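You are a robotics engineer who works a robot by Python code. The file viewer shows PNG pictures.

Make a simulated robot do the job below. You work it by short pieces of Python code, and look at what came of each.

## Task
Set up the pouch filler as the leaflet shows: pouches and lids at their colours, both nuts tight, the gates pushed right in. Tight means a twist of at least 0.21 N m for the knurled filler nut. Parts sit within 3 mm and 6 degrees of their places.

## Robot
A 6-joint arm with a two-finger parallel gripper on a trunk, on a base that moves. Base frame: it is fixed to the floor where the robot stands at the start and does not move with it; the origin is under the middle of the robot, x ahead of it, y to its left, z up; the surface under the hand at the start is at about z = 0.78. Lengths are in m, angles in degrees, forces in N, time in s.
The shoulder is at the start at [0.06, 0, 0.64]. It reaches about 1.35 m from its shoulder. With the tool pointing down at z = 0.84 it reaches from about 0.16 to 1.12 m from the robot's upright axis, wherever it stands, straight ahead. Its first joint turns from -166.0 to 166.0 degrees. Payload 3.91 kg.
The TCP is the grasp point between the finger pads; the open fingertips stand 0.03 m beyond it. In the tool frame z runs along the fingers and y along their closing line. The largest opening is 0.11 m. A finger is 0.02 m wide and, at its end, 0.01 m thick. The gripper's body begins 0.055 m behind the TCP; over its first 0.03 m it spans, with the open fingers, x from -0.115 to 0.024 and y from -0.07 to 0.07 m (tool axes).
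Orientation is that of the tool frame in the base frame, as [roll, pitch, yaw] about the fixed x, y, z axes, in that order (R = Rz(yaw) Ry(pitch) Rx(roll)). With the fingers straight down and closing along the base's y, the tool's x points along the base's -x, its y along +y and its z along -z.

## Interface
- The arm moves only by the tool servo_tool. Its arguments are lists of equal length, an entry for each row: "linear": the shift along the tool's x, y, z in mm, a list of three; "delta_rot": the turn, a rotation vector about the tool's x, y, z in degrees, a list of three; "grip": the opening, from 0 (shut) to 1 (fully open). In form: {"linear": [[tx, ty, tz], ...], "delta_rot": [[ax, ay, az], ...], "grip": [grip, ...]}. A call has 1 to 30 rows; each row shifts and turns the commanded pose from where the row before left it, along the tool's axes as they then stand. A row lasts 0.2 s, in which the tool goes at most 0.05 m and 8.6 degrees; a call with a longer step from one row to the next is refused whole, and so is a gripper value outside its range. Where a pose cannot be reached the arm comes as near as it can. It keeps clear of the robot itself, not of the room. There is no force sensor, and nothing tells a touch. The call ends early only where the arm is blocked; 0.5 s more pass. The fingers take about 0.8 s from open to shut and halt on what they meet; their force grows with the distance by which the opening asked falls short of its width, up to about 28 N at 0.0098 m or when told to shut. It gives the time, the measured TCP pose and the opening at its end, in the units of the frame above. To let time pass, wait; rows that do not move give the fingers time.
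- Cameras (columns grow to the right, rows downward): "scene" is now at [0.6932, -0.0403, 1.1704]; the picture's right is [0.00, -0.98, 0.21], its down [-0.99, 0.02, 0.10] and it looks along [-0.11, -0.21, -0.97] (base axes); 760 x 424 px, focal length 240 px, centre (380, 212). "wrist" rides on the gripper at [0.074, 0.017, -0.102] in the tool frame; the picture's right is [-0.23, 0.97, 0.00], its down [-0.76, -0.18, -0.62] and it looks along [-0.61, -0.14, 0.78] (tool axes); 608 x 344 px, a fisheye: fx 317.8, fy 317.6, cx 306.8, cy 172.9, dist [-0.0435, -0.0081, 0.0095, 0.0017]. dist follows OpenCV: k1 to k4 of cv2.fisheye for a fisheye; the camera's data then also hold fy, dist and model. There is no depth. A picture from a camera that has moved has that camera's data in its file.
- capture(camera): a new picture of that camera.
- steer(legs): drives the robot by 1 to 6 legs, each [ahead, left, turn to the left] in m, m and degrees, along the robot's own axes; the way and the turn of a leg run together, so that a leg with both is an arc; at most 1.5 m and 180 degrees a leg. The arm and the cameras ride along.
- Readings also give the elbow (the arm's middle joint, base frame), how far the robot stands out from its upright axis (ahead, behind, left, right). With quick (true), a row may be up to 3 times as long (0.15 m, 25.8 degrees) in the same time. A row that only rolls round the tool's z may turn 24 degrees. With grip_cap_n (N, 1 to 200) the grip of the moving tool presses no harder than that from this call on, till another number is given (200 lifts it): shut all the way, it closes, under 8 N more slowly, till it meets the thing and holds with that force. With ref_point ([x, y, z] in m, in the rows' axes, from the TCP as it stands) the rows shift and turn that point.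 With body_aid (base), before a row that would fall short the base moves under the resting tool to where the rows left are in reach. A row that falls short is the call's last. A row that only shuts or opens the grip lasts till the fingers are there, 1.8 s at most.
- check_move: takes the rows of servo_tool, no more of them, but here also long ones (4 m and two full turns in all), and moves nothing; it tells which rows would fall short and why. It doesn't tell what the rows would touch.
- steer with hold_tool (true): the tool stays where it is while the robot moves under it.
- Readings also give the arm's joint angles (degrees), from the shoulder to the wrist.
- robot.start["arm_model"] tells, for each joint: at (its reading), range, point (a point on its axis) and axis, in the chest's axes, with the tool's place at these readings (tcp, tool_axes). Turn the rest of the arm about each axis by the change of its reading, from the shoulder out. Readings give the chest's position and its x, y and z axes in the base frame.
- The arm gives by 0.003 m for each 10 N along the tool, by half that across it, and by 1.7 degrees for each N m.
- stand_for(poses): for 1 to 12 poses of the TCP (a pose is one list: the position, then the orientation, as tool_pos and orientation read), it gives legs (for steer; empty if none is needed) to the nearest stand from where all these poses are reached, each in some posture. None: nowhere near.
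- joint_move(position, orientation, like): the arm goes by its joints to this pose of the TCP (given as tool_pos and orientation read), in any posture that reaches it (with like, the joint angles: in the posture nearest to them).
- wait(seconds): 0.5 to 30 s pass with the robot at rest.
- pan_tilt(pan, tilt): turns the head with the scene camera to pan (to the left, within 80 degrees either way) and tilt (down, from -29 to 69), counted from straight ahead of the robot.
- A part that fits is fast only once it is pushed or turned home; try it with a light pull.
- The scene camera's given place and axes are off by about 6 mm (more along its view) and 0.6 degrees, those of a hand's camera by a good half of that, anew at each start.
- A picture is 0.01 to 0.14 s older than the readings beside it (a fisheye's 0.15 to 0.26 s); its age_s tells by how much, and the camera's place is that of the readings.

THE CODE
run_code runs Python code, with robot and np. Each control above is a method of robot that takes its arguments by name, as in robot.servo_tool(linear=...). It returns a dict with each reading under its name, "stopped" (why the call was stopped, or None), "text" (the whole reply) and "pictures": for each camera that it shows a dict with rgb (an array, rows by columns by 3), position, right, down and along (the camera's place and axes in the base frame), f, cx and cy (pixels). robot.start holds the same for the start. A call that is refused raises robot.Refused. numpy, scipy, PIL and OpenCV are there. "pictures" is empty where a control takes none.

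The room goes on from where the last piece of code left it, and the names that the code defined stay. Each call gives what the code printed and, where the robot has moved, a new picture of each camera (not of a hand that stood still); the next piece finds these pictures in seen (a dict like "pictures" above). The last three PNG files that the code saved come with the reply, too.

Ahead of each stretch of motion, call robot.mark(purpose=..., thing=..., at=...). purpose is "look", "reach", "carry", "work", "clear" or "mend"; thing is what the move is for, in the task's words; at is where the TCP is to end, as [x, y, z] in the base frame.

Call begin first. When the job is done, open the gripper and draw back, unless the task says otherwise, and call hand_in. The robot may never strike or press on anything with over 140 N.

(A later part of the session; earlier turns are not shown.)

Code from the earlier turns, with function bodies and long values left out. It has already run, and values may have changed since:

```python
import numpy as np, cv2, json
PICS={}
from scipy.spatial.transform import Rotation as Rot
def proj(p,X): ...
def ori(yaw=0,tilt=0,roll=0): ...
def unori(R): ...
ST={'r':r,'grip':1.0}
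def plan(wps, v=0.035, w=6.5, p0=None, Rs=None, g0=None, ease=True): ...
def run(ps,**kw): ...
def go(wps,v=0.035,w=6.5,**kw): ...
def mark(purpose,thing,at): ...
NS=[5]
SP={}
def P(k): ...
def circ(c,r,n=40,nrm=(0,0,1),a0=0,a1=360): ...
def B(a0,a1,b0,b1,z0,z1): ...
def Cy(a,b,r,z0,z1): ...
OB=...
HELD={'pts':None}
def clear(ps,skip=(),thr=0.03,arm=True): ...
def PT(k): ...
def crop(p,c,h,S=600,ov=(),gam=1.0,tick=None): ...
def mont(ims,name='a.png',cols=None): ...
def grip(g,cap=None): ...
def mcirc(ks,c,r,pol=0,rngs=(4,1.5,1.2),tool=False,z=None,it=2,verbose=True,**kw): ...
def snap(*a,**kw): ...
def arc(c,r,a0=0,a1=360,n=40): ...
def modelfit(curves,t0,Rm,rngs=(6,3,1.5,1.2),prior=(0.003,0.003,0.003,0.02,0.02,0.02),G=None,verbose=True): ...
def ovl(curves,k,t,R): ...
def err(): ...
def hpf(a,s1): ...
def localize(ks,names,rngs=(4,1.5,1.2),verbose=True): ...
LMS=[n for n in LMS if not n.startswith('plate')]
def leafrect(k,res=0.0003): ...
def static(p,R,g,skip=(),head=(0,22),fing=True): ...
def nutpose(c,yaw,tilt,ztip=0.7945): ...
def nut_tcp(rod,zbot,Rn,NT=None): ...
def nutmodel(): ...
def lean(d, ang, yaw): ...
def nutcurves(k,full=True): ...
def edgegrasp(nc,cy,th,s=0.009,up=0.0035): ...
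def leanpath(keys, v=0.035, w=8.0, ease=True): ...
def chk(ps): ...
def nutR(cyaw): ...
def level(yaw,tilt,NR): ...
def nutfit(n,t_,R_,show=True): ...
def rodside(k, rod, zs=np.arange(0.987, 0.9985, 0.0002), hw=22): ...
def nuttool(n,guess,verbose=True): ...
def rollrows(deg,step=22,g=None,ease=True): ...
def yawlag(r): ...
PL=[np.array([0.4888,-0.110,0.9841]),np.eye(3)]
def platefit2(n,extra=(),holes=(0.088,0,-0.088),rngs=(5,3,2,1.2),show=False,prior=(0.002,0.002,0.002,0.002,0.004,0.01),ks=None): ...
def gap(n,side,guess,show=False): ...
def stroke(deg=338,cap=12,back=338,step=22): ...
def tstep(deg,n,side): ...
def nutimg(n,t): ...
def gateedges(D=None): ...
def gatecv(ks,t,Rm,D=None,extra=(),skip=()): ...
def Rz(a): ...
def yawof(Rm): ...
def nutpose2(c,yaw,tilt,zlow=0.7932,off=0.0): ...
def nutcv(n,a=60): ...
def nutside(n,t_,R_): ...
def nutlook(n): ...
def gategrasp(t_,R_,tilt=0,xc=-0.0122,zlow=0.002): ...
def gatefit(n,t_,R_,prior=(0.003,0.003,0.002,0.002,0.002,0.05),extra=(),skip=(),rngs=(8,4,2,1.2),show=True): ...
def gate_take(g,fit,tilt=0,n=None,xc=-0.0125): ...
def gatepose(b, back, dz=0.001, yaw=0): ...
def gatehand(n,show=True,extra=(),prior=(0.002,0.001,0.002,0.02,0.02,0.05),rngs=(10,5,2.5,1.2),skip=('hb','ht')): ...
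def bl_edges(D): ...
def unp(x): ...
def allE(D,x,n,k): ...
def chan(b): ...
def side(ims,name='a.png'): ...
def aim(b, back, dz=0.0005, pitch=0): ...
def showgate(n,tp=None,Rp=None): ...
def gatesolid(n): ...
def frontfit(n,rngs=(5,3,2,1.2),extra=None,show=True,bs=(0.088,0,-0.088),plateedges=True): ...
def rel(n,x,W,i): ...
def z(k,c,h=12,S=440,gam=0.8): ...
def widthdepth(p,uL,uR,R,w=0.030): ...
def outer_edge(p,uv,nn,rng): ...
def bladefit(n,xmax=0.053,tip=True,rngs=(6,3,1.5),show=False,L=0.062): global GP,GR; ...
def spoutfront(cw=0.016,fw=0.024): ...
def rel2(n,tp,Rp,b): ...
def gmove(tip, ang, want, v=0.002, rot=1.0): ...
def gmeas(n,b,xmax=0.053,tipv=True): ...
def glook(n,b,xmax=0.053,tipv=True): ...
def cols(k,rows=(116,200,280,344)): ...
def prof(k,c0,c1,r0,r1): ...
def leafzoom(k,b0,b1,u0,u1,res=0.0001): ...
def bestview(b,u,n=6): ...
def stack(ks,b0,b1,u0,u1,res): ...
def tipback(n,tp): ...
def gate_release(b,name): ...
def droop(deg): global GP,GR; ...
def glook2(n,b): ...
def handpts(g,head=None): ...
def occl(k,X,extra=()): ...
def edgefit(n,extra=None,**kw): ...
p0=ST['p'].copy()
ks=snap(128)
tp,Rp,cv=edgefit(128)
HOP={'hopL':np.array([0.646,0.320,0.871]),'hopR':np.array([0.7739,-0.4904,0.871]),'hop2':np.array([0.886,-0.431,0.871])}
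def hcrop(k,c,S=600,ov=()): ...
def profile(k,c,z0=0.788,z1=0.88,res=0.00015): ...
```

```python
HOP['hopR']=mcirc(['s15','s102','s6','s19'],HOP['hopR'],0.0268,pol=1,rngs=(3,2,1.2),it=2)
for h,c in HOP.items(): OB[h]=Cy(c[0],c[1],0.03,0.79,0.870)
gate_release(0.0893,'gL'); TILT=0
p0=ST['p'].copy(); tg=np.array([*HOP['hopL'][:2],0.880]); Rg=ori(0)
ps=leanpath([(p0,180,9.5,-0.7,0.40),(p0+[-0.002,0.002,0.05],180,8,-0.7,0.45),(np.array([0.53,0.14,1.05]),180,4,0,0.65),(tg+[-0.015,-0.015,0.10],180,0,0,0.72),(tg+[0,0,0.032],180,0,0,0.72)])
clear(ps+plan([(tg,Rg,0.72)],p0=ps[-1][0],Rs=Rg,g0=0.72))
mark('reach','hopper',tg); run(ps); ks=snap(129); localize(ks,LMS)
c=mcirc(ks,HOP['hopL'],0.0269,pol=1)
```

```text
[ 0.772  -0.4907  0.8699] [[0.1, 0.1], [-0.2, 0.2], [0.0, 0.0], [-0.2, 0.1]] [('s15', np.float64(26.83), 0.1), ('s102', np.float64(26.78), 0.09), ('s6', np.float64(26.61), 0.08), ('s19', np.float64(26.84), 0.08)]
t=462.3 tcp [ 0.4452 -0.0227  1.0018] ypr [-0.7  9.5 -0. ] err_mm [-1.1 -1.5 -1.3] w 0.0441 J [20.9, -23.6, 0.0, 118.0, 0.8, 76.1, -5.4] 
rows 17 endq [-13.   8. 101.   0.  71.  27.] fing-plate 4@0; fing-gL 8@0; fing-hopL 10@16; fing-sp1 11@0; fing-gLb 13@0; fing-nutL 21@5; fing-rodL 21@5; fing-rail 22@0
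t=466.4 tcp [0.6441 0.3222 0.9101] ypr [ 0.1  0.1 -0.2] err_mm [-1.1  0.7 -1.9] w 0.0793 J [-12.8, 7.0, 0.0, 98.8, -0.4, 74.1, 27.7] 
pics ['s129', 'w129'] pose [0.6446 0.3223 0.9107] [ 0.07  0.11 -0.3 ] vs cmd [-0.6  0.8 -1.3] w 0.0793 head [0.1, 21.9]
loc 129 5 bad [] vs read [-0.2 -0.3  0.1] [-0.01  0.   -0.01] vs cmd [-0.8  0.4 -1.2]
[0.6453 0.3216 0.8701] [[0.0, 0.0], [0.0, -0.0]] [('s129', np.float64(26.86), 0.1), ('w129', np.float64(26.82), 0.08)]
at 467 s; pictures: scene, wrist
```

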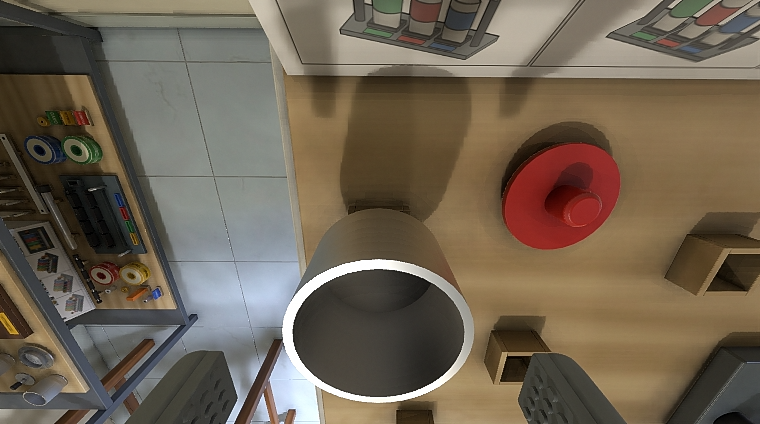

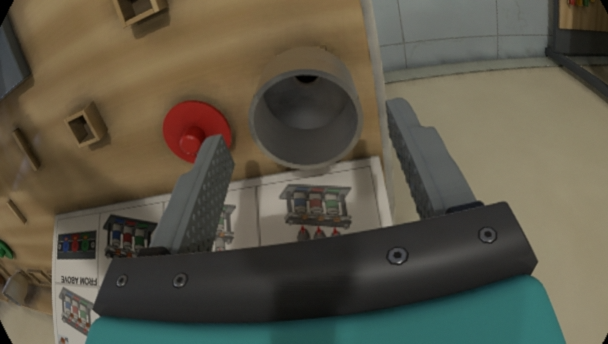

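```python
def hop_take(h,c,n):
    e=err(); tg=np.array([c[0],c[1],c[2]+0.005]); R=ST['R']
    mark('reach','hopper',tg); go([(tg-e,R,0.68)],v=0.018); grip(0,15); OB.pop(h); OB[h+'_holder']=B(c[0]-0.02,c[0]+0.02,c[1]-0.02,c[1]+0.02,0.79,0.803)
    ks=snap(n); P(ks[0]); return tg
def hopfit(n,t0=None,R0_=None,show=True,prior=(0.002,0.001,0.002,0.01,0.02,0.001)):
    s_,w_='s%d'%n,'w%d'%n; cv=[]; T,R=SP[n]
    for k in(s_,w_):
        for r_ in(0.0269,0.0299):
            X,Tn=arc([0,0,0],r_,0,360,72); ok=~occl(k,T+(t0+X@R0_.T)@R.T)
            if r_>0.029: ok&=(abs(X[:,1])<0.024)
            if ok.sum()>3: cv.append((k,(X[ok],Tn[ok])))
    cv.append((s_,arc([0,0,0.040],0.0299,150,210,20))); cv.append((w_,arc([0,0,0.040],0.0299,-25,35,20)))
    t,Rm=modelfit(cv,t0,R0_,rngs=(5,3,2,1.2),prior=prior,G=PT,verbose=show)
    print('hopper rim in tool',(t*1000).round(2),'tilt',np.degrees(Rot.from_matrix(Rm).as_rotvec()).round(2),'neck',((t+Rm@[0,0,0.078])*1000).round(2))
    if show: side([crop(PT(s_),(378,320),(150,104),900,[ovl(cv,s_,t,Rm),t+circ(np.array([0,0,0.078]),0.0125,40)@Rm.T,t+circ(np.array([0,0,0.069]),0.018,40)@Rm.T],gam=0.8),crop(PT(w_),(305,160),(110,85),850,[ovl(cv,w_,t,Rm)],gam=0.7)])
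    return t,Rm
tg=hop_take('hopL',c,130); HT,HR=hopfit(130,np.array([0,0,0.005]),np.eye(3))
```

```text
t=468.6 tcp [0.6447 0.3204 0.874 ] ypr [ 0.2 -0.  -0.4] err_mm [-1.4 -0.8 -2.4] w 0.0752 J [-12.8, 7.9, 0.0, 101.5, -0.4, 70.6, 27.7] 
t=469.7 tcp [0.6445 0.3211 0.8746] ypr [ 0.1  0.3 -0.3] err_mm [-1.6 -0.1 -1.8] w 0.0594 J [-12.7, 7.7, 0.0, 101.6, -0.4, 70.2, 27.7] 
pics ['s130', 'w130'] pose [0.6447 0.3212 0.8759] [ 0.05  0.27 -0.25] vs cmd [-1.4 -0.  -0.5] w 0.0594 head [0.1, 21.9]
fit dx [0.09 0.07 0.63] [-0.15 -0.1  -0.  ] [('s130', 8, 0.0, 0.13), ('w130', 61, -0.0, 0.16), ('w130', 34, 0.0, 0.16), ('s130', 15, -0.0, 0.11), ('w130', 16, -0.1, 0.25)]
hopper rim in tool [0.09 0.07 5.63] tilt [-0.15 -0.1  -0.  ] neck [-5.000e-02  2.700e-01  8.363e+01]
at 470 s; pictures: scene, wrist, a.png
```

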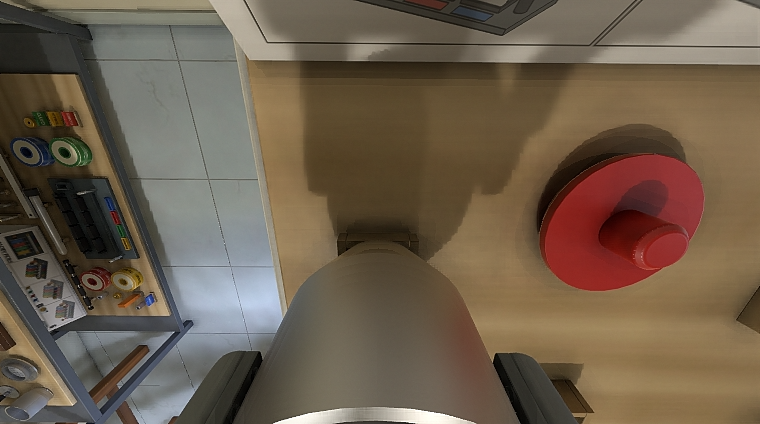

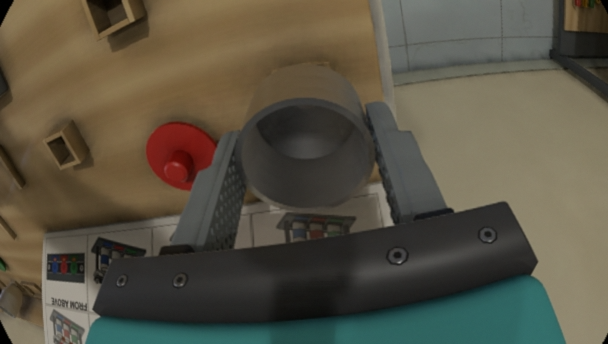

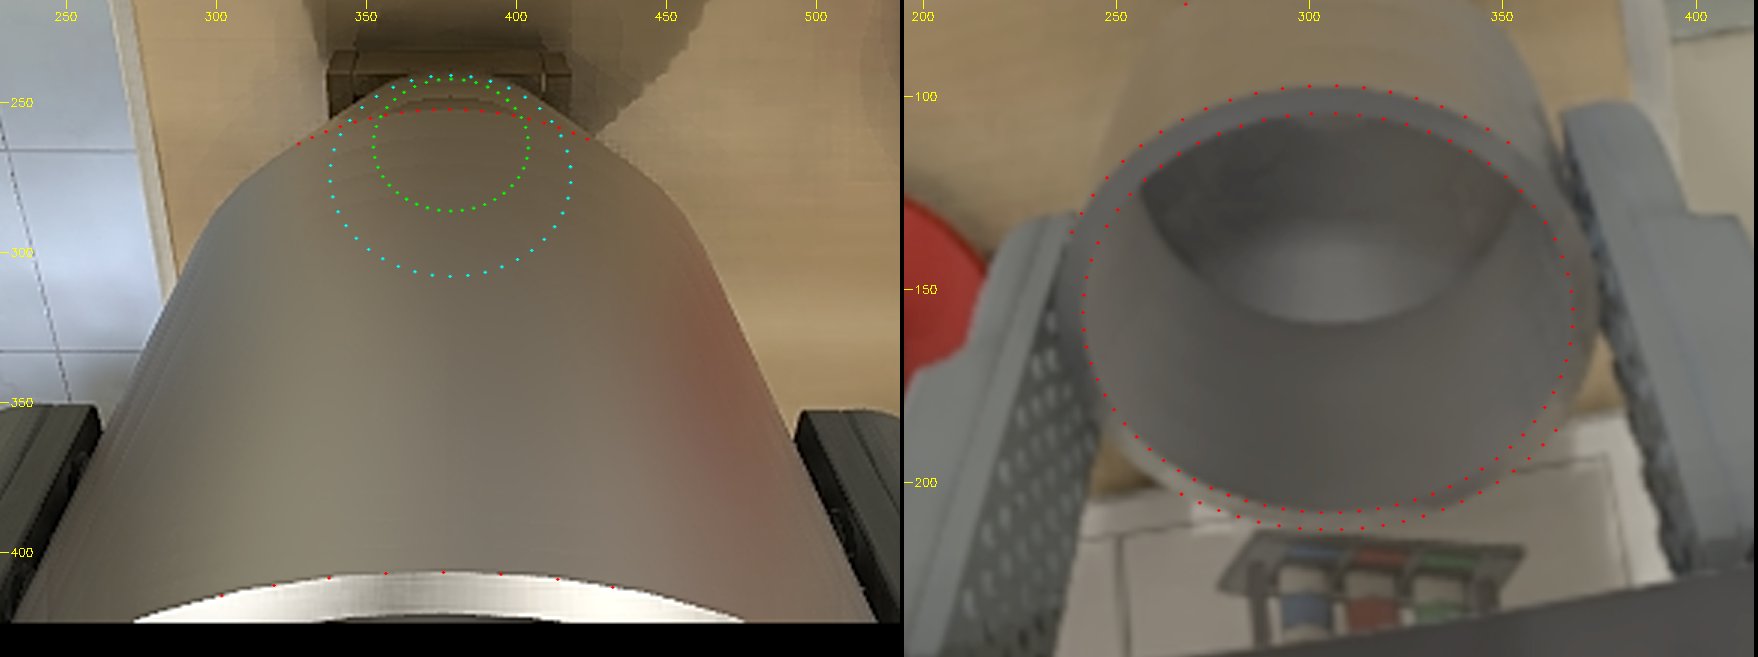

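```python
print(SP[130], ST['p'], unori(ST['R']), list(LMS.keys()) if hasattr(LMS,'keys') else LMS)
side([PICS['s130']['rgb'],PICS['w130']['rgb']])
```

```text
(array([0.64466061, 0.32115032, 0.87586443]), array([[-9.99988128e-01, -8.88069717e-04,  4.79108089e-03],
       [-9.08854379e-04,  9.99990179e-01, -4.33776735e-03],
       [-4.78718160e-03, -4.34207025e-03, -9.99979114e-01]])) [0.64607905 0.32119673 0.87636304] [ 0. -0.  0.] ['lf0', 'lf1', 'lf2', 'lf3', 'lf4', 'lf5', 'lf6', 'lf7', 'lf8', 'lf9', 'lf10', 'lidR', 'lidB', 'lidG']
at 470 s; pictures: a.png
```

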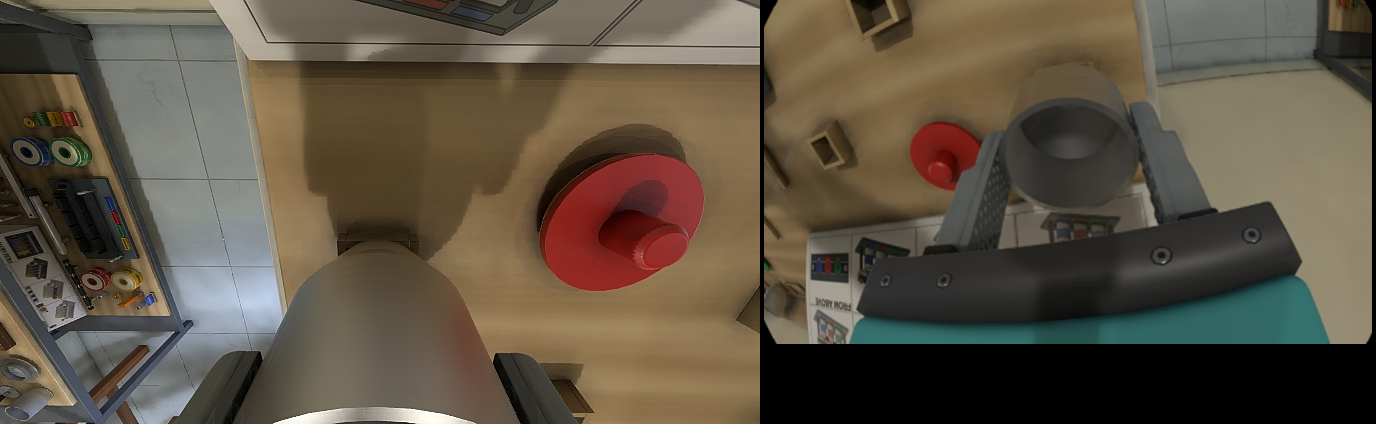

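```python
def hoppts(t,Rm): return t+np.vstack([circ(np.array([0,0,z]),r,24) for z,r in((0,0.03),(0.02,0.03),(0.04,0.03),(0.055,0.024),(0.069,0.018),(0.078,0.0125))])@Rm.T
HELD['pts']=hoppts(HT,HR)
p=ST['p']; hole=PL[0]+PL[1]@[0,0.088,0]; tg=np.array([hole[0],hole[1],0.984+0.0836+0.007])
ps=leanpath([(p,0,0,0,0),(p+[0,0,0.022],0,0,0,0),((0.625,0.27,1.0),0,0,0,0),((0.545,0.10,1.105),0,0,0,0),((0.497,-0.008,1.105),0,0,0,0),(tg,0,0,0,0)],v=0.032)
clear(ps,skip=('hopL_holder',)); chk(ps)
print(static(tg-[0,0,0.017],ori(0),0.72))
```

```text
rows 18 endq [ 20. -15. 104.   0.  91.  -5.] held-plate 7@17; held-table 8@0; held-sp1 17@17; held-gL 18@17; held-gLb 18@17; held-nutL 21@14; held-rodL 25@14; held-rail 30@17
every row is in reach
[(np.float64(0.027601835869585718), 'fing', 'nutL'), (np.float64(0.029858044772388175), 'fing', 'rodL'), (np.float64(0.04359999999999986), 'fing', 'plate')]
at 470 s; pictures: scene, wrist
```

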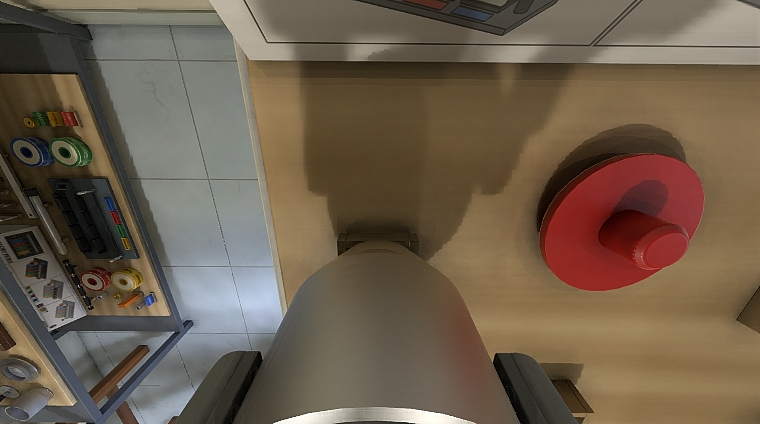

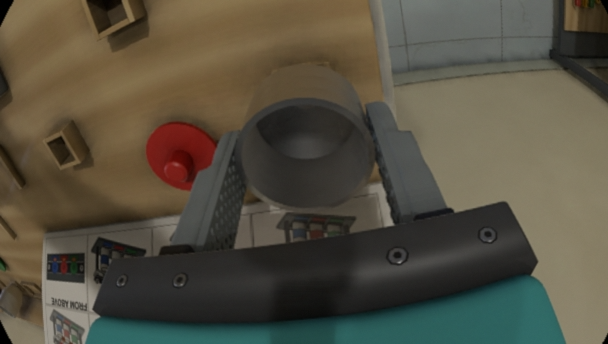

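```python
mark('carry','hopper',[tg[0],tg[1],1.0586]); run(ps)
ks=snap(4); n=NS[0]; localize(ks,LMS)
HT,HR=hopfit(n,HT,HR)
```

```text
t=475.2 tcp [ 0.4893 -0.0212  1.074 ] ypr [ 0.1  0.3 -0.3] err_mm [-0.6  1.1 -0.6] w 0.0594 J [19.8, -15.8, 0.0, 104.6, -0.2, 90.7, -5.0] 
pics ['s131', 'w131'] pose [ 0.4893 -0.0214  1.0741] [ 0.07  0.32 -0.25] vs cmd [-0.7  0.9 -0.5] w 0.0594 head [0.1, 21.9]
loc 131 4 bad [] vs read [0.1 0.1 0.2] [ 0.01 -0.01  0.  ] vs cmd [-0.6  1.  -0.3]
fit dx [-0.01  0.01 -0.  ] [-0.01  0.04  0.  ] [('s131', 10, 0.0, 0.12), ('w131', 66, -0.0, 0.16), ('w131', 40, 0.0, 0.14), ('s131', 19, -0.1, 0.17), ('w131', 20, -0.2, 0.18)]
hopper rim in tool [0.08 0.08 5.63] tilt [-0.16 -0.07  0.  ] neck [-1.000e-02  2.900e-01  8.363e+01]
at 476 s; pictures: scene, wrist, a.png
```

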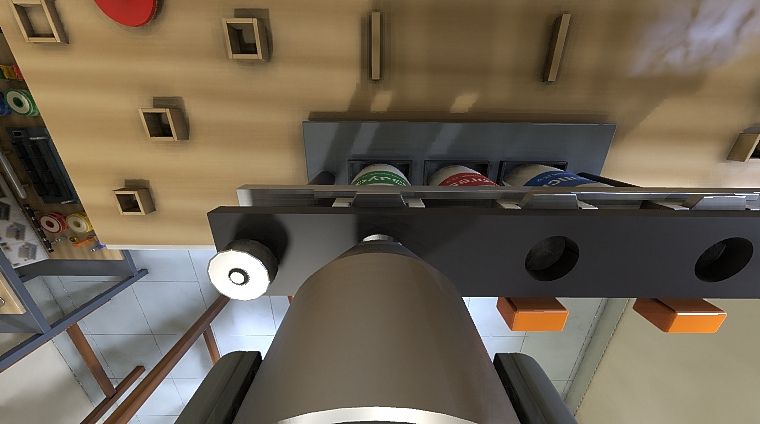

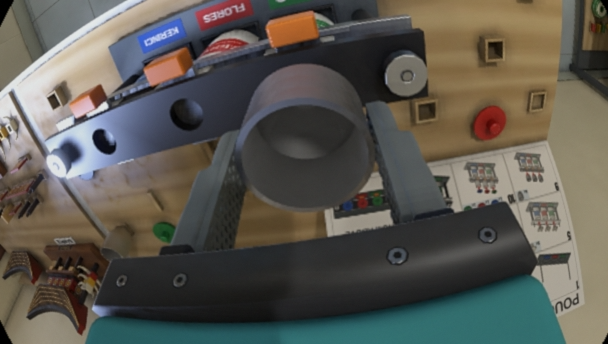

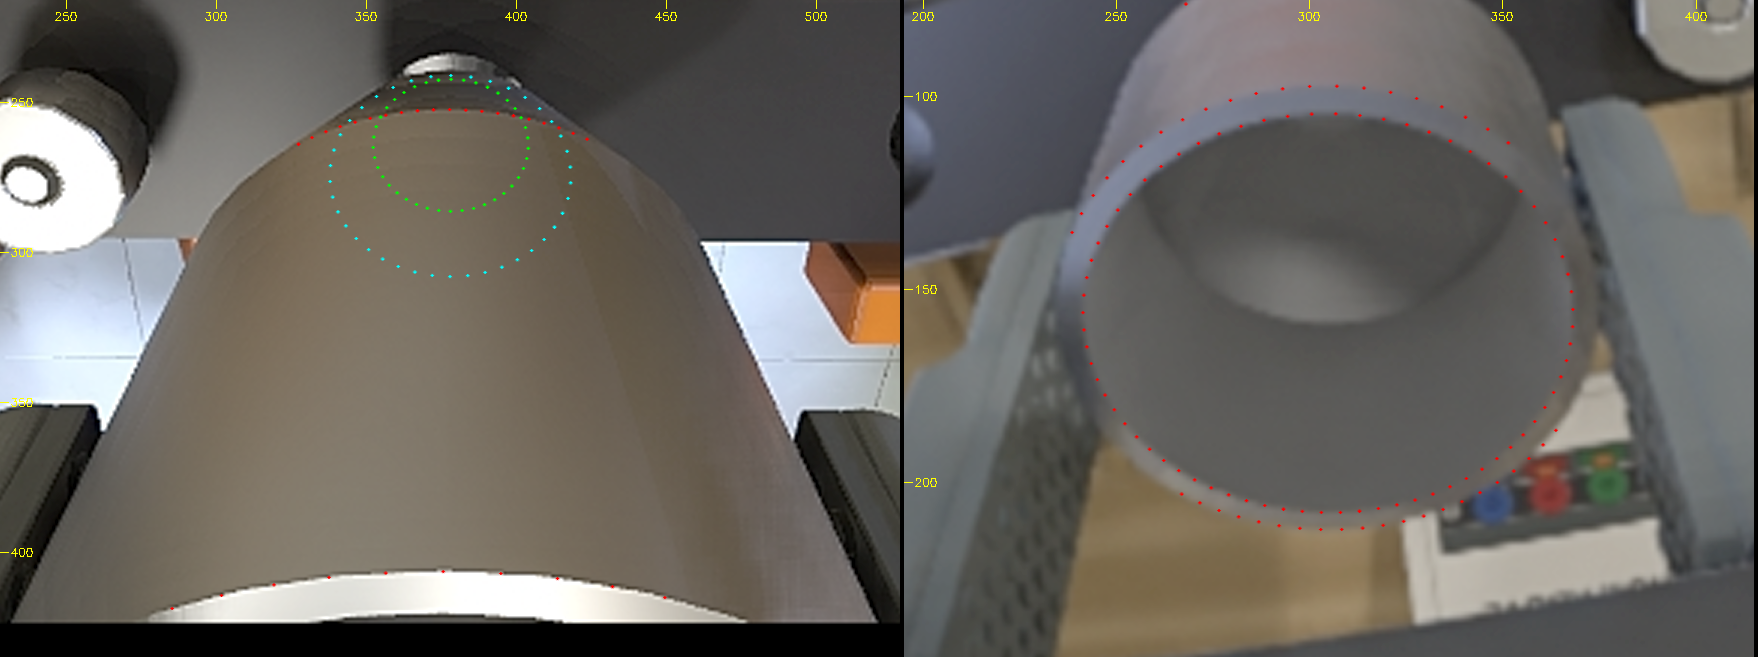

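```python
T,R=SP[n]
hs=[Cy(T[0],T[1],0.0315,T[2]-0.046,T[2]-0.004),Cy(T[0],T[1],0.027,T[2]-0.06,T[2]-0.04),Cy(T[0],T[1],0.021,T[2]-0.075,T[2]-0.06),Cy(T[0],T[1],0.015,T[2]-0.09,T[2]-0.06)]
t,Rm=edgefit(n,extra=hs)[:2] if True else None
print(t,np.degrees(Rot.from_matrix(Rm).as_rotvec()))
t2,Rm2=platefit2(n,extra=hs+[OB['nutL'],OB['nutR']],holes=(0,-0.088),show=True)
hole=t2+Rm2@[0,0.088,0]
print('cam in tool',PT('s131')['position'],PT('w131')['position'])
neck=T+R@(HT+HR@[0,0,0.078]); print('hole',hole,'neck',neck,(neck-hole)*1000)
side([crop('s131',(378,250),(45,35),900,[circ(hole,0.0133,60),circ(neck,0.0125,60)],gam=0.7),crop('s131',(378,250),(45,35),900,gam=0.6)])
```

```text
fit dx [-0.12  0.36  0.02] [ 0.    0.01 -0.01] [('s131', 82, -0.0, 0.1), ('s131', 85, 0.0, 0.12), ('s131', 30, 0.1, 0.2), ('s131', 30, 0.1, 0.1), ('s131', 10, -0.2, 0.16), ('w131', 161, 0.1, 0.11), ('w131', 165, -0.1, 0.26), ('w131', 74, 0.1, 0.15), ('w131', 29, -0.1, 0.19), ('w131', 29, -0.2, 0.24), ('w131', 15, 0.3, 0.27), ('w131', 7, 0.3, 0.28)]
[ 0.48968116 -0.10993784  0.98401986] [ 0.00115433  0.00754774 -0.09395294]
fit dx [-0.14  0.35  0.  ] [ 0.01  0.06 -0.01] [('s131', 85, -0.0, 0.11), ('s131', 60, -0.0, 0.11), ('s131', 10, -0.2, 0.22), ('s131', 30, 0.1, 0.18), ('s131', 30, 0.1, 0.12), ('w131', 26, 0.2, 0.16), ('w131', 73, -0.0, 0.15), ('w131', 16, 0.2, 0.25), ('w131', 29, -0.1, 0.18)]
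plate [ 0.4897 -0.11    0.984 ] [ 0.01  0.06 -0.09] holeL [0.4899 0.0421 0.984 ] holeR [ 0.4894 -0.2621  0.984 ]
cam in tool [-0.06624227 -0.00029776 -0.01513893] [ 0.07713536  0.01906247 -0.10200442]
hole [ 0.48980288 -0.02195238  0.98401195] neck [ 0.48981691 -0.02138853  0.99066504] [0.01402733 0.56384241 6.65309392]
at 476 s; pictures: b.png, a.png
```

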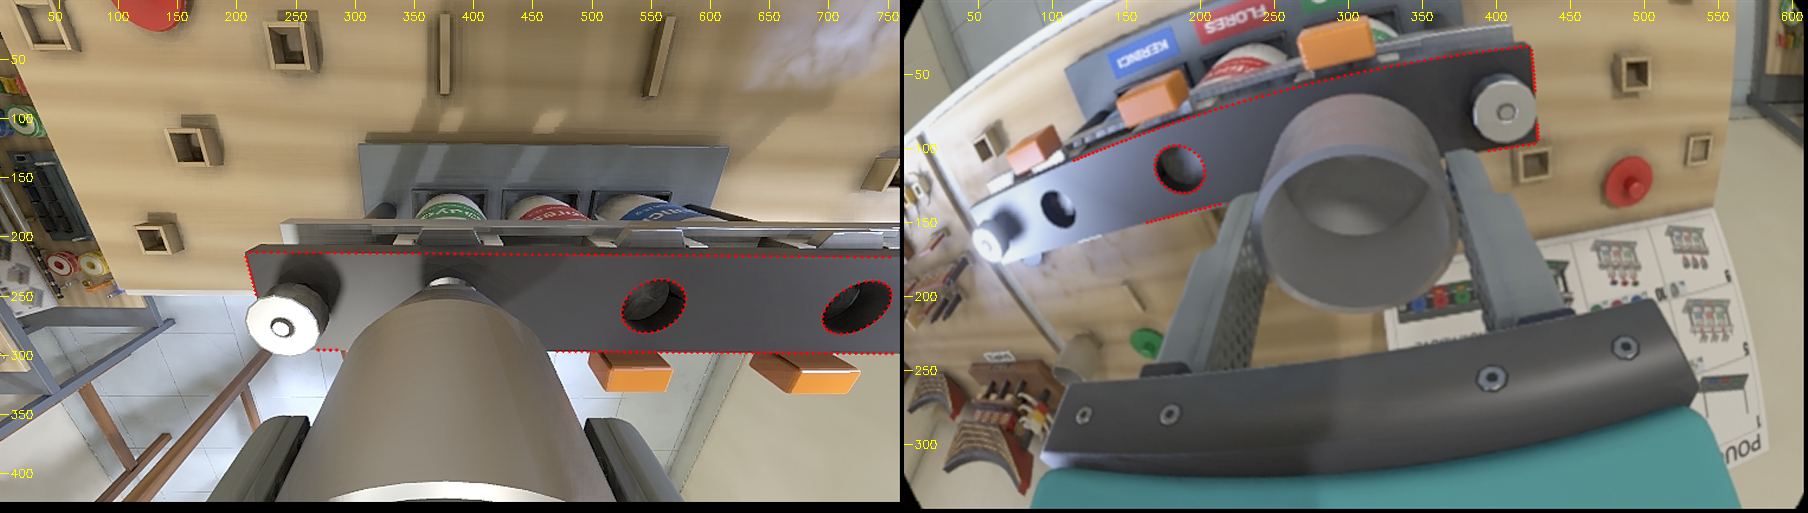

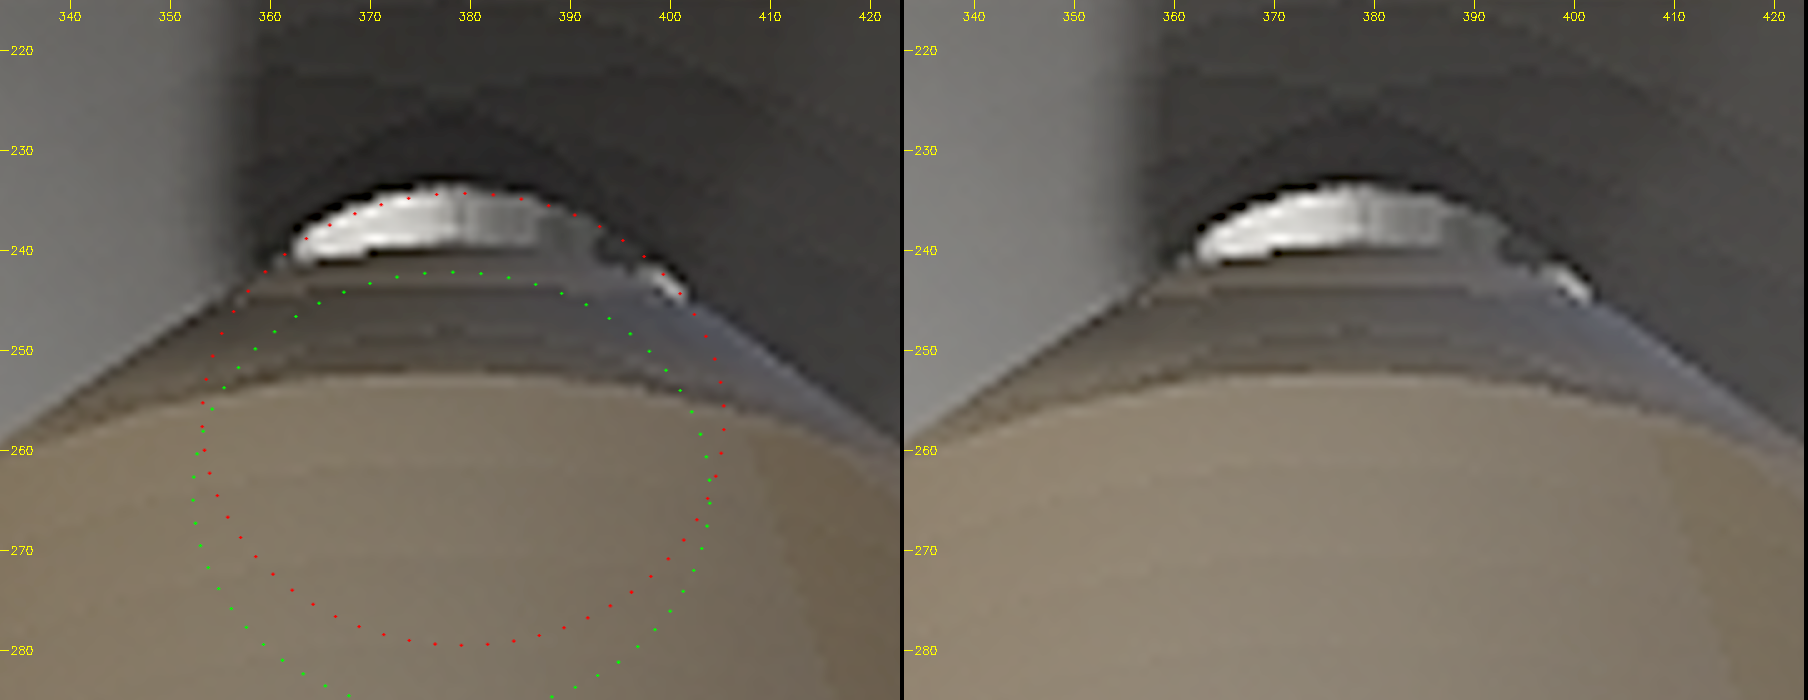

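```python
mont([crop('s131',(552,258),(40,30),600,gam=0.5),crop('s131',(722,260),(40,30),600,gam=0.5),crop('s131',(378,225),(60,45),600,gam=0.6),crop('s130',(378,245),(60,45),600,gam=0.6),crop('w131',(186,114),(32,24),600,gam=0.6),crop('w131',(300,50),(60,45),600,gam=0.6)],cols=3)
```

```text
at 476 s; pictures: a.png
```

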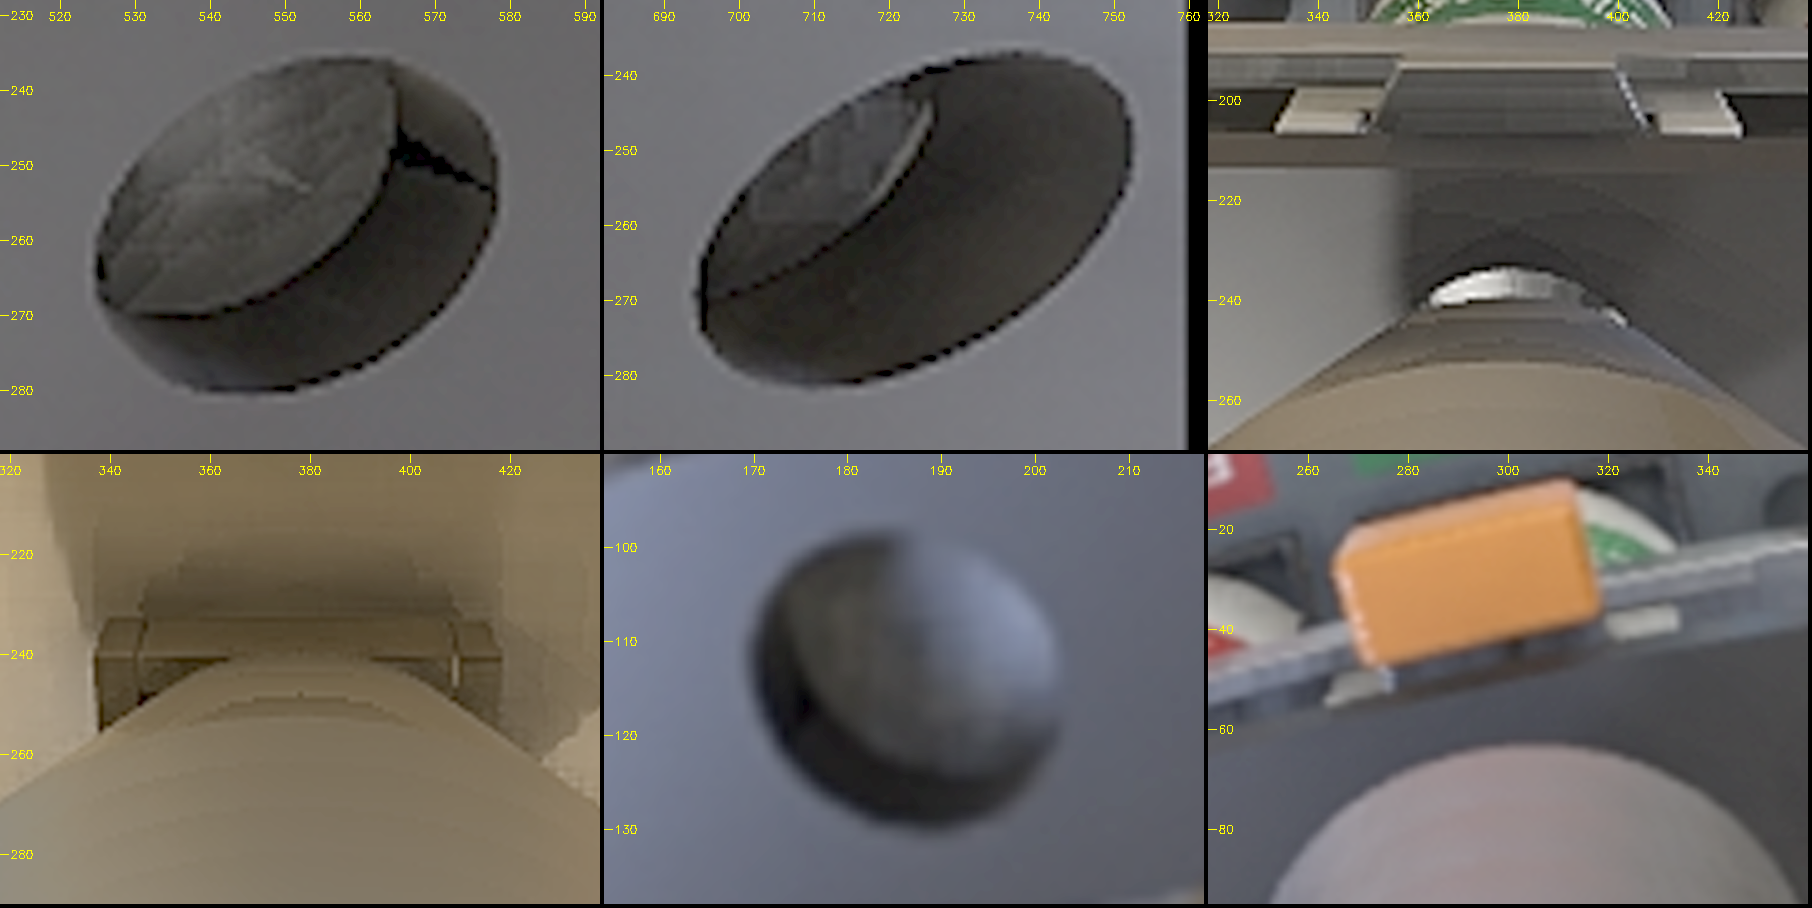

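```python
PL[0]=np.array([0.48967,-0.10995,0.984])
def hsol(n):
    T,R=SP[n]; return [Cy(T[0],T[1],0.0315,T[2]-0.046,T[2]-0.004),Cy(T[0],T[1],0.027,T[2]-0.06,T[2]-0.04),Cy(T[0],T[1],0.021,T[2]-0.075,T[2]-0.06),Cy(T[0],T[1],0.015,T[2]-0.09,T[2]-0.06)]
def hopstate(n,off,show=False,extra=()):
    global HT,HR
    T,R=SP[n]; HT,HR=hopfit(n,HT,HR,show=show)
    t,Rm,cv=edgefit(n,extra=hsol(n)+list(extra),show=False); hole=t+Rm@[0,off,0]
    neck=T+R@(HT+HR@[0,0,0.078]); ax=R@HR@[0,0,-1]
    print('plate',t.round(4),'neck-hole mm',((neck-hole)*1000).round(2),'axis lean deg',np.degrees(ax[:2]).round(2),'rim z',(T+R@HT)[2].round(4)); return neck-hole
p=ST['p']; go([(p+[0,-0.0005,-0.004],None,0),(p+[0,-0.0005,-0.0105],None,0)],v=0.004)
ks=snap(4); n=NS[0]; localize(ks,LMS); d=hopstate(n,0.088,True)
```

```text
t=477.0 tcp [ 0.4877 -0.022   1.0633] ypr [ 0.1  0.4 -0.2] err_mm [-2.3  0.8 -0.8] w 0.0594 J [20.0, -16.0, 0.0, 105.8, -0.1, 89.6, -5.2] 
pics ['s132', 'w132'] pose [ 0.4881 -0.0219  1.0639] [ 0.07  0.46 -0.18] vs cmd [-1.8  0.9 -0.2] w 0.0594 head [0.1, 21.9]
loc 132 4 bad [] vs read [ 0.3 -0.2  0.1] [-0.01 -0.01 -0.02] vs cmd [-1.5  0.7 -0.2]
fit dx [ 0.01 -0.01  0.01] [ 0.03 -0.    0.  ] [('s132', 10, 0.1, 0.12), ('w132', 64, 0.0, 0.17), ('w132', 40, 0.1, 0.16), ('s132', 19, -0.1, 0.16), ('w132', 20, -0.2, 0.22)]
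hopper rim in tool [0.09 0.07 5.64] tilt [-0.13 -0.07  0.  ] neck [-1.000e-02  2.400e-01  8.364e+01]
plate [ 0.4894 -0.1097  0.9841] neck-hole mm [-0.47 -0.45 -3.78] axis lean deg [-0.55  0.06] rim z 1.0583
at 477 s; pictures: scene, wrist, a.png
```

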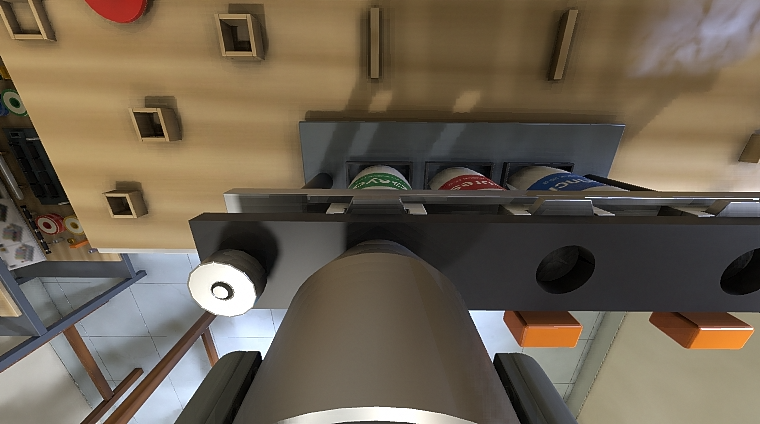

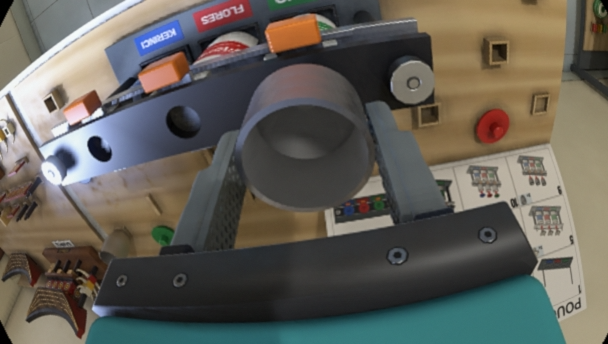

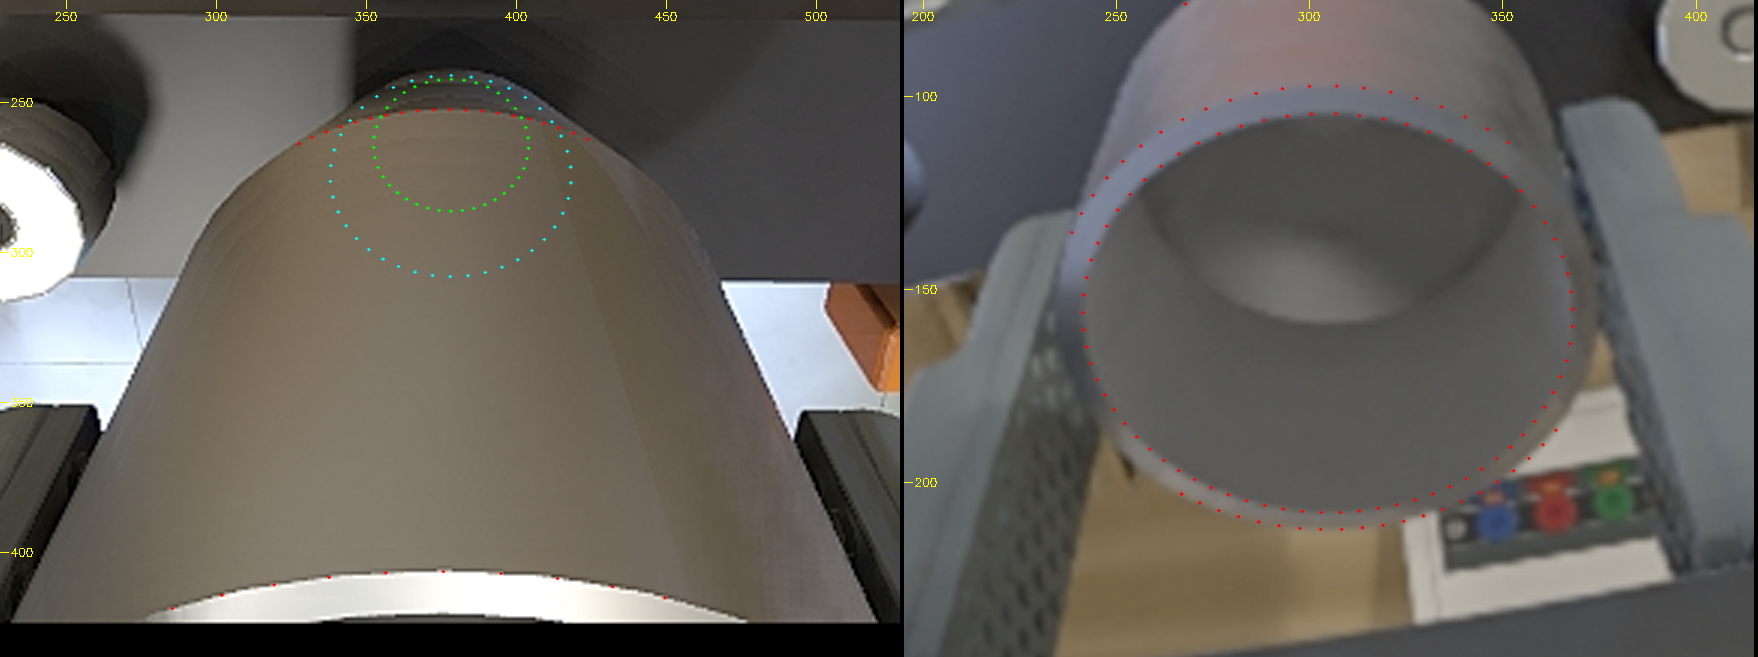

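```python
p=ST['p']; go([(p+[0.0006,0.0002,-0.0075],None,0)],v=0.003)
ks=snap(4); n=NS[0]; localize(ks,LMS); d=hopstate(n,0.088,False)
```

```text
t=478.3 tcp [ 0.4897 -0.0237  1.0574] ypr [-0.  -0.  -0.2] err_mm [-0.9 -1.1  0.8] w 0.0594 J [19.9, -15.8, 0.0, 106.2, -0.1, 89.4, -5.1] 
pics ['s133', 'w133'] pose [ 0.4892 -0.0229  1.0583] [ 0.01 -0.03 -0.21] vs cmd [-1.3 -0.3  1.7] w 0.0594 head [0.1, 21.9]
loc 133 5 bad [] vs read [-0.1  0.6  0.3] [ 0.03 -0.01  0.02] vs cmd [-1.4  0.2  1.9]
hopper rim in tool [0.09 0.07 5.63] tilt [-0.13 -0.08  0.  ] neck [-1.000e-02  2.600e-01  8.363e+01]
plate [ 0.4894 -0.1099  0.9838] neck-hole mm [-0.49 -0.44 -8.94] axis lean deg [-0.05  0.04] rim z 1.0529
at 479 s; pictures: scene, wrist
```

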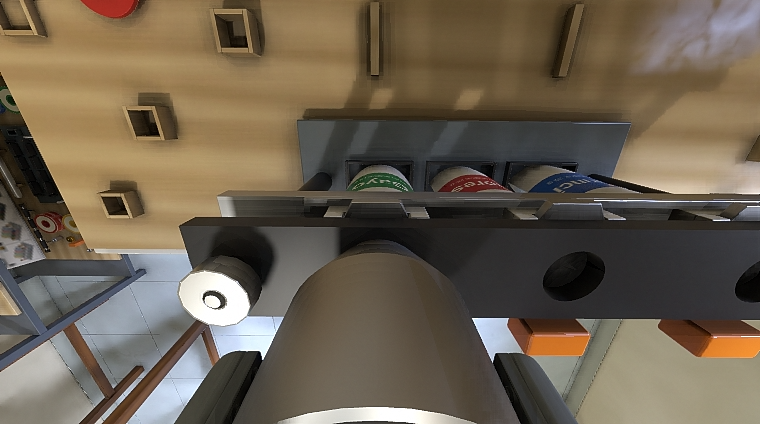

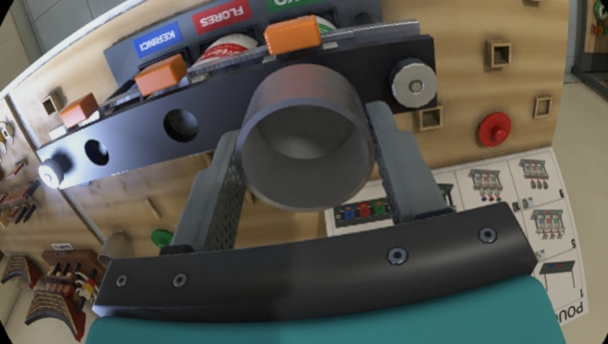

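```python
for h in('hopR','hop2'):
    c=HOP[h]
    for yaw in(-120,-90,-75,-60,-45,-30,-15,0,15,30,45,60,75,90,120):
        s=static(c+[0,0,0.005],ori(yaw),0.72,skip=(h,))
        print(h,yaw,[(round(x[0]*1000),x[1],x[2]) for x in s])
H=handpts(0.72,(0,22))
for k,X in H.items(): print(k,X.min(0).round(3),X.max(0).round(3))
```

```text
hopR -120 [(-7, 'neck', 'house'), (-7, 'head', 'house'), (46, 'fing', 'table2')]
hopR -90 [(-6, 'neck', 'house'), (-5, 'head', 'house'), (46, 'fing', 'hop2')]
hopR -75 [(-11, 'neck', 'house'), (-11, 'head', 'house'), (43, 'fing', 'hop2')]
hopR -60 [(-8, 'head', 'house'), (-7, 'neck', 'house'), (44, 'fing', 'hop2')]
hopR -45 [(3, 'head', 'house'), (4, 'neck', 'house'), (37, 'fing', 'table2')]
hopR -30 [(22, 'head', 'house'), (22, 'neck', 'house'), (31, 'fing', 'table2')]
hopR -15 [(29, 'fing', 'table2'), (41, 'fing', 'lidG'), (43, 'head', 'hop2')]
hopR 0 [(30, 'fing', 'table2'), (38, 'head', 'hop2'), (40, 'fing', 'lidG')]
hopR 15 [(29, 'fing', 'table2'), (38, 'head', 'hop2'), (42, 'fing', 'lidG')]
hopR 30 [(31, 'fing', 'table2'), (38, 'head', 'hop2'), (44, 'body', 'house')]
hopR 45 [(37, 'fing', 'table2'), (37, 'head', 'hop2'), (44, 'wcam', 'house')]
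hopR 60 [(17, 'wcam', 'house'), (39, 'head', 'hop2'), (46, 'fing', 'table2')]
hopR 75 [(4, 'wcam', 'house'), (50, 'head', 'hop2'), (54, 'wrist', 'house')]
hopR 90 [(-1, 'wcam', 'house'), (46, 'fing', 'hop2'), (54, 'wrist', 'house')]
hopR 120 [(0, 'wcam', 'house'), (44, 'fing', 'hop2'), (46, 'fing', 'table2')]
hop2 -120 [(-1, 'wcam', 'wall'), (-1, 'fing', 'backboard'), (22, 'body', 'wall')]
hop2 -90 [(-2, 'fing', 'backboard'), (32, 'body', 'wall'), (32, 'wrist', 'wall')]
hop2 -75 [(-3, 'fing', 'backboard'), (25, 'neck', 'wall'), (25, 'body', 'wall')]
hop2 -60 [(-1, 'fing', 'backboard'), (0, 'neck', 'wall'), (1, 'head', 'wall')]
hop2 -45 [(-18, 'neck', 'wall'), (-17, 'head', 'wall'), (5, 'fing', 'backboard')]
hop2 -30 [(-29, 'neck', 'wall'), (-29, 'head', 'wall'), (14, 'fing', 'backboard')]
hop2 -15 [(-33, 'neck', 'wall'), (-32, 'head', 'wall'), (25, 'fing', 'backboard')]
hop2 0 [(-28, 'neck', 'wall'), (-28, 'head', 'wall'), (33, 'wrist', 'wall')]
hop2 15 [(-33, 'neck', 'wall'), (-33, 'head', 'wall'), (25, 'fing', 'backboard')]
hop2 30 [(-30, 'head', 'wall'), (-29, 'neck', 'wall'), (14, 'fing', 'backboard')]
hop2 45 [(-19, 'head', 'wall'), (-18, 'neck', 'wall'), (5, 'fing', 'backboard')]
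hop2 60 [(-1, 'fing', 'backboard'), (-1, 'head', 'wall'), (0, 'neck', 'wall')]
hop2 75 [(-3, 'fing', 'backboard'), (24, 'head', 'wall'), (25, 'neck', 'wall')]
hop2 90 [(-2, 'fing', 'backboard'), (32, 'body', 'wall'), (32, 'wrist', 'wall')]
hop2 120 [(-1, 'fing', 'backboard'), (22, 'body', 'wall'), (33, 'wrist', 'wall')]
fing [-0.011 -0.055 -0.066] [0.011 0.055 0.03 ]
body [-0.035 -0.055 -0.165] [ 0.035  0.055 -0.055]
head [-0.115 -0.035 -0.104] [-0.06   0.033 -0.033]
wcam [ 0.052 -0.008 -0.135] [ 0.11   0.044 -0.087]
neck [-0.115 -0.034 -0.165] [-0.035  0.034 -0.085]
at 479 s; pictures: none, as the robot has not moved
```

```python
p=ST['p'].copy(); HELD['pts']=None
OB['HL']=Cy(0.4896,-0.022,0.030,0.984,1.053)
c=HOP['hopR']; tg=c+[0,0,0.037]
mark('clear','hopper',p+[0,0,0.04]); grip(0.72)
ps1=plan([(p+[0,0,0.040],None,0.72)],v=0.025,ease=False)
p1=ps1[-1][0]
ps2=leanpath([(p1,0,0,0,0.72),(p1+[0.03,-0.05,0.008],0,0,0,0.72),((0.66,-0.32,1.04),0,0,0,0.72),((0.762,-0.478,0.945),0,0,0,0.72),(tg,0,0,0,0.72)],v=0.04)
clear(ps1+ps2,skip=()); chk(ps1+ps2)
```

```text
t=479.4 tcp [ 0.4879 -0.0234  1.057 ] ypr [-0.  -0.1 -0.2] err_mm [-2.6 -0.8  0.4] w 0.0794 J [19.9, -15.8, 0.0, 106.4, -0.1, 89.3, -5.1] 
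rows 19 endq [ 50.  29.  68.   0.  83. -35.] fing-HL 9@0; fing-hopR 12@18
every row is in reach
at 479 s; pictures: scene, wrist
```

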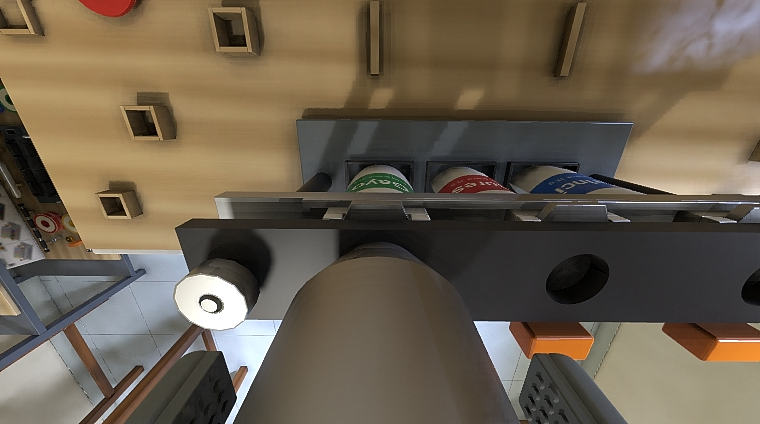

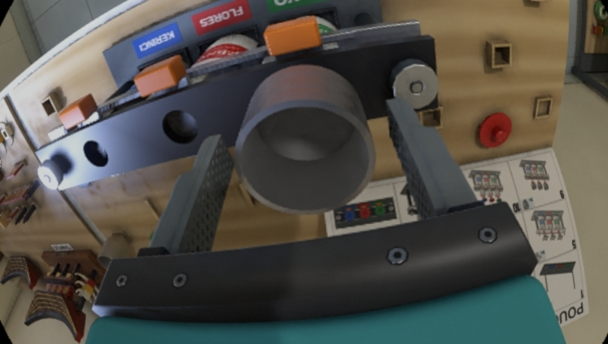

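```python
run(ps1); mark('reach','hopper',c+[0,0,0.005]); run(ps2)
ks=snap(4); n=NS[0]; localize(ks,LMS)
c2=mcirc(ks,c,0.0269,pol=1); print(c2-c)
side([crop(ks[0],(380,212),(380,212),1000,[circ(c2,0.0269,60),circ(HOP['hop2'],0.0269,60)],gam=0.8),crop(ks[1],(304,172),(304,172),800,[circ(c2,0.0269,60),circ(HOP['hop2'],0.0269,60)],gam=0.8)])
```

```text
t=480.3 tcp [ 0.4895 -0.0231  1.0975] ypr [-0.  -0.1 -0.2] err_mm [-1.  -0.5  0.9] w 0.0794 J [19.9, -15.3, 0.0, 101.9, -0.1, 93.4, -5.1] 
t=485.1 tcp [ 0.7735 -0.4909  0.9085] ypr [-0.  -0.1 -0.1] err_mm [ 1.5 -0.2  1.6] w 0.0794 J [50.2, 28.2, 0.0, 68.9, -0.1, 82.6, -35.4] 
pics ['s134', 'w134'] pose [ 0.7733 -0.4898  0.9085] [ 0.04 -0.09 -0.11] vs cmd [1.3 0.8 1.6] w 0.0794 head [0.1, 21.9]
loc 134 2 bad [] vs read [-1.1 -0.4 -0. ] [-0.01  0.02  0.02] vs cmd [0.2 0.4 1.6]
[ 0.7725 -0.4907  0.8698] [[-0.3, -0.0], [-0.2, 0.0]] [('s134', np.float64(26.88), 0.08), ('w134', np.float64(26.86), 0.09)]
[ 4.71188830e-04 -1.26440744e-05 -1.42137835e-04]
at 486 s; pictures: scene, wrist, a.png
```

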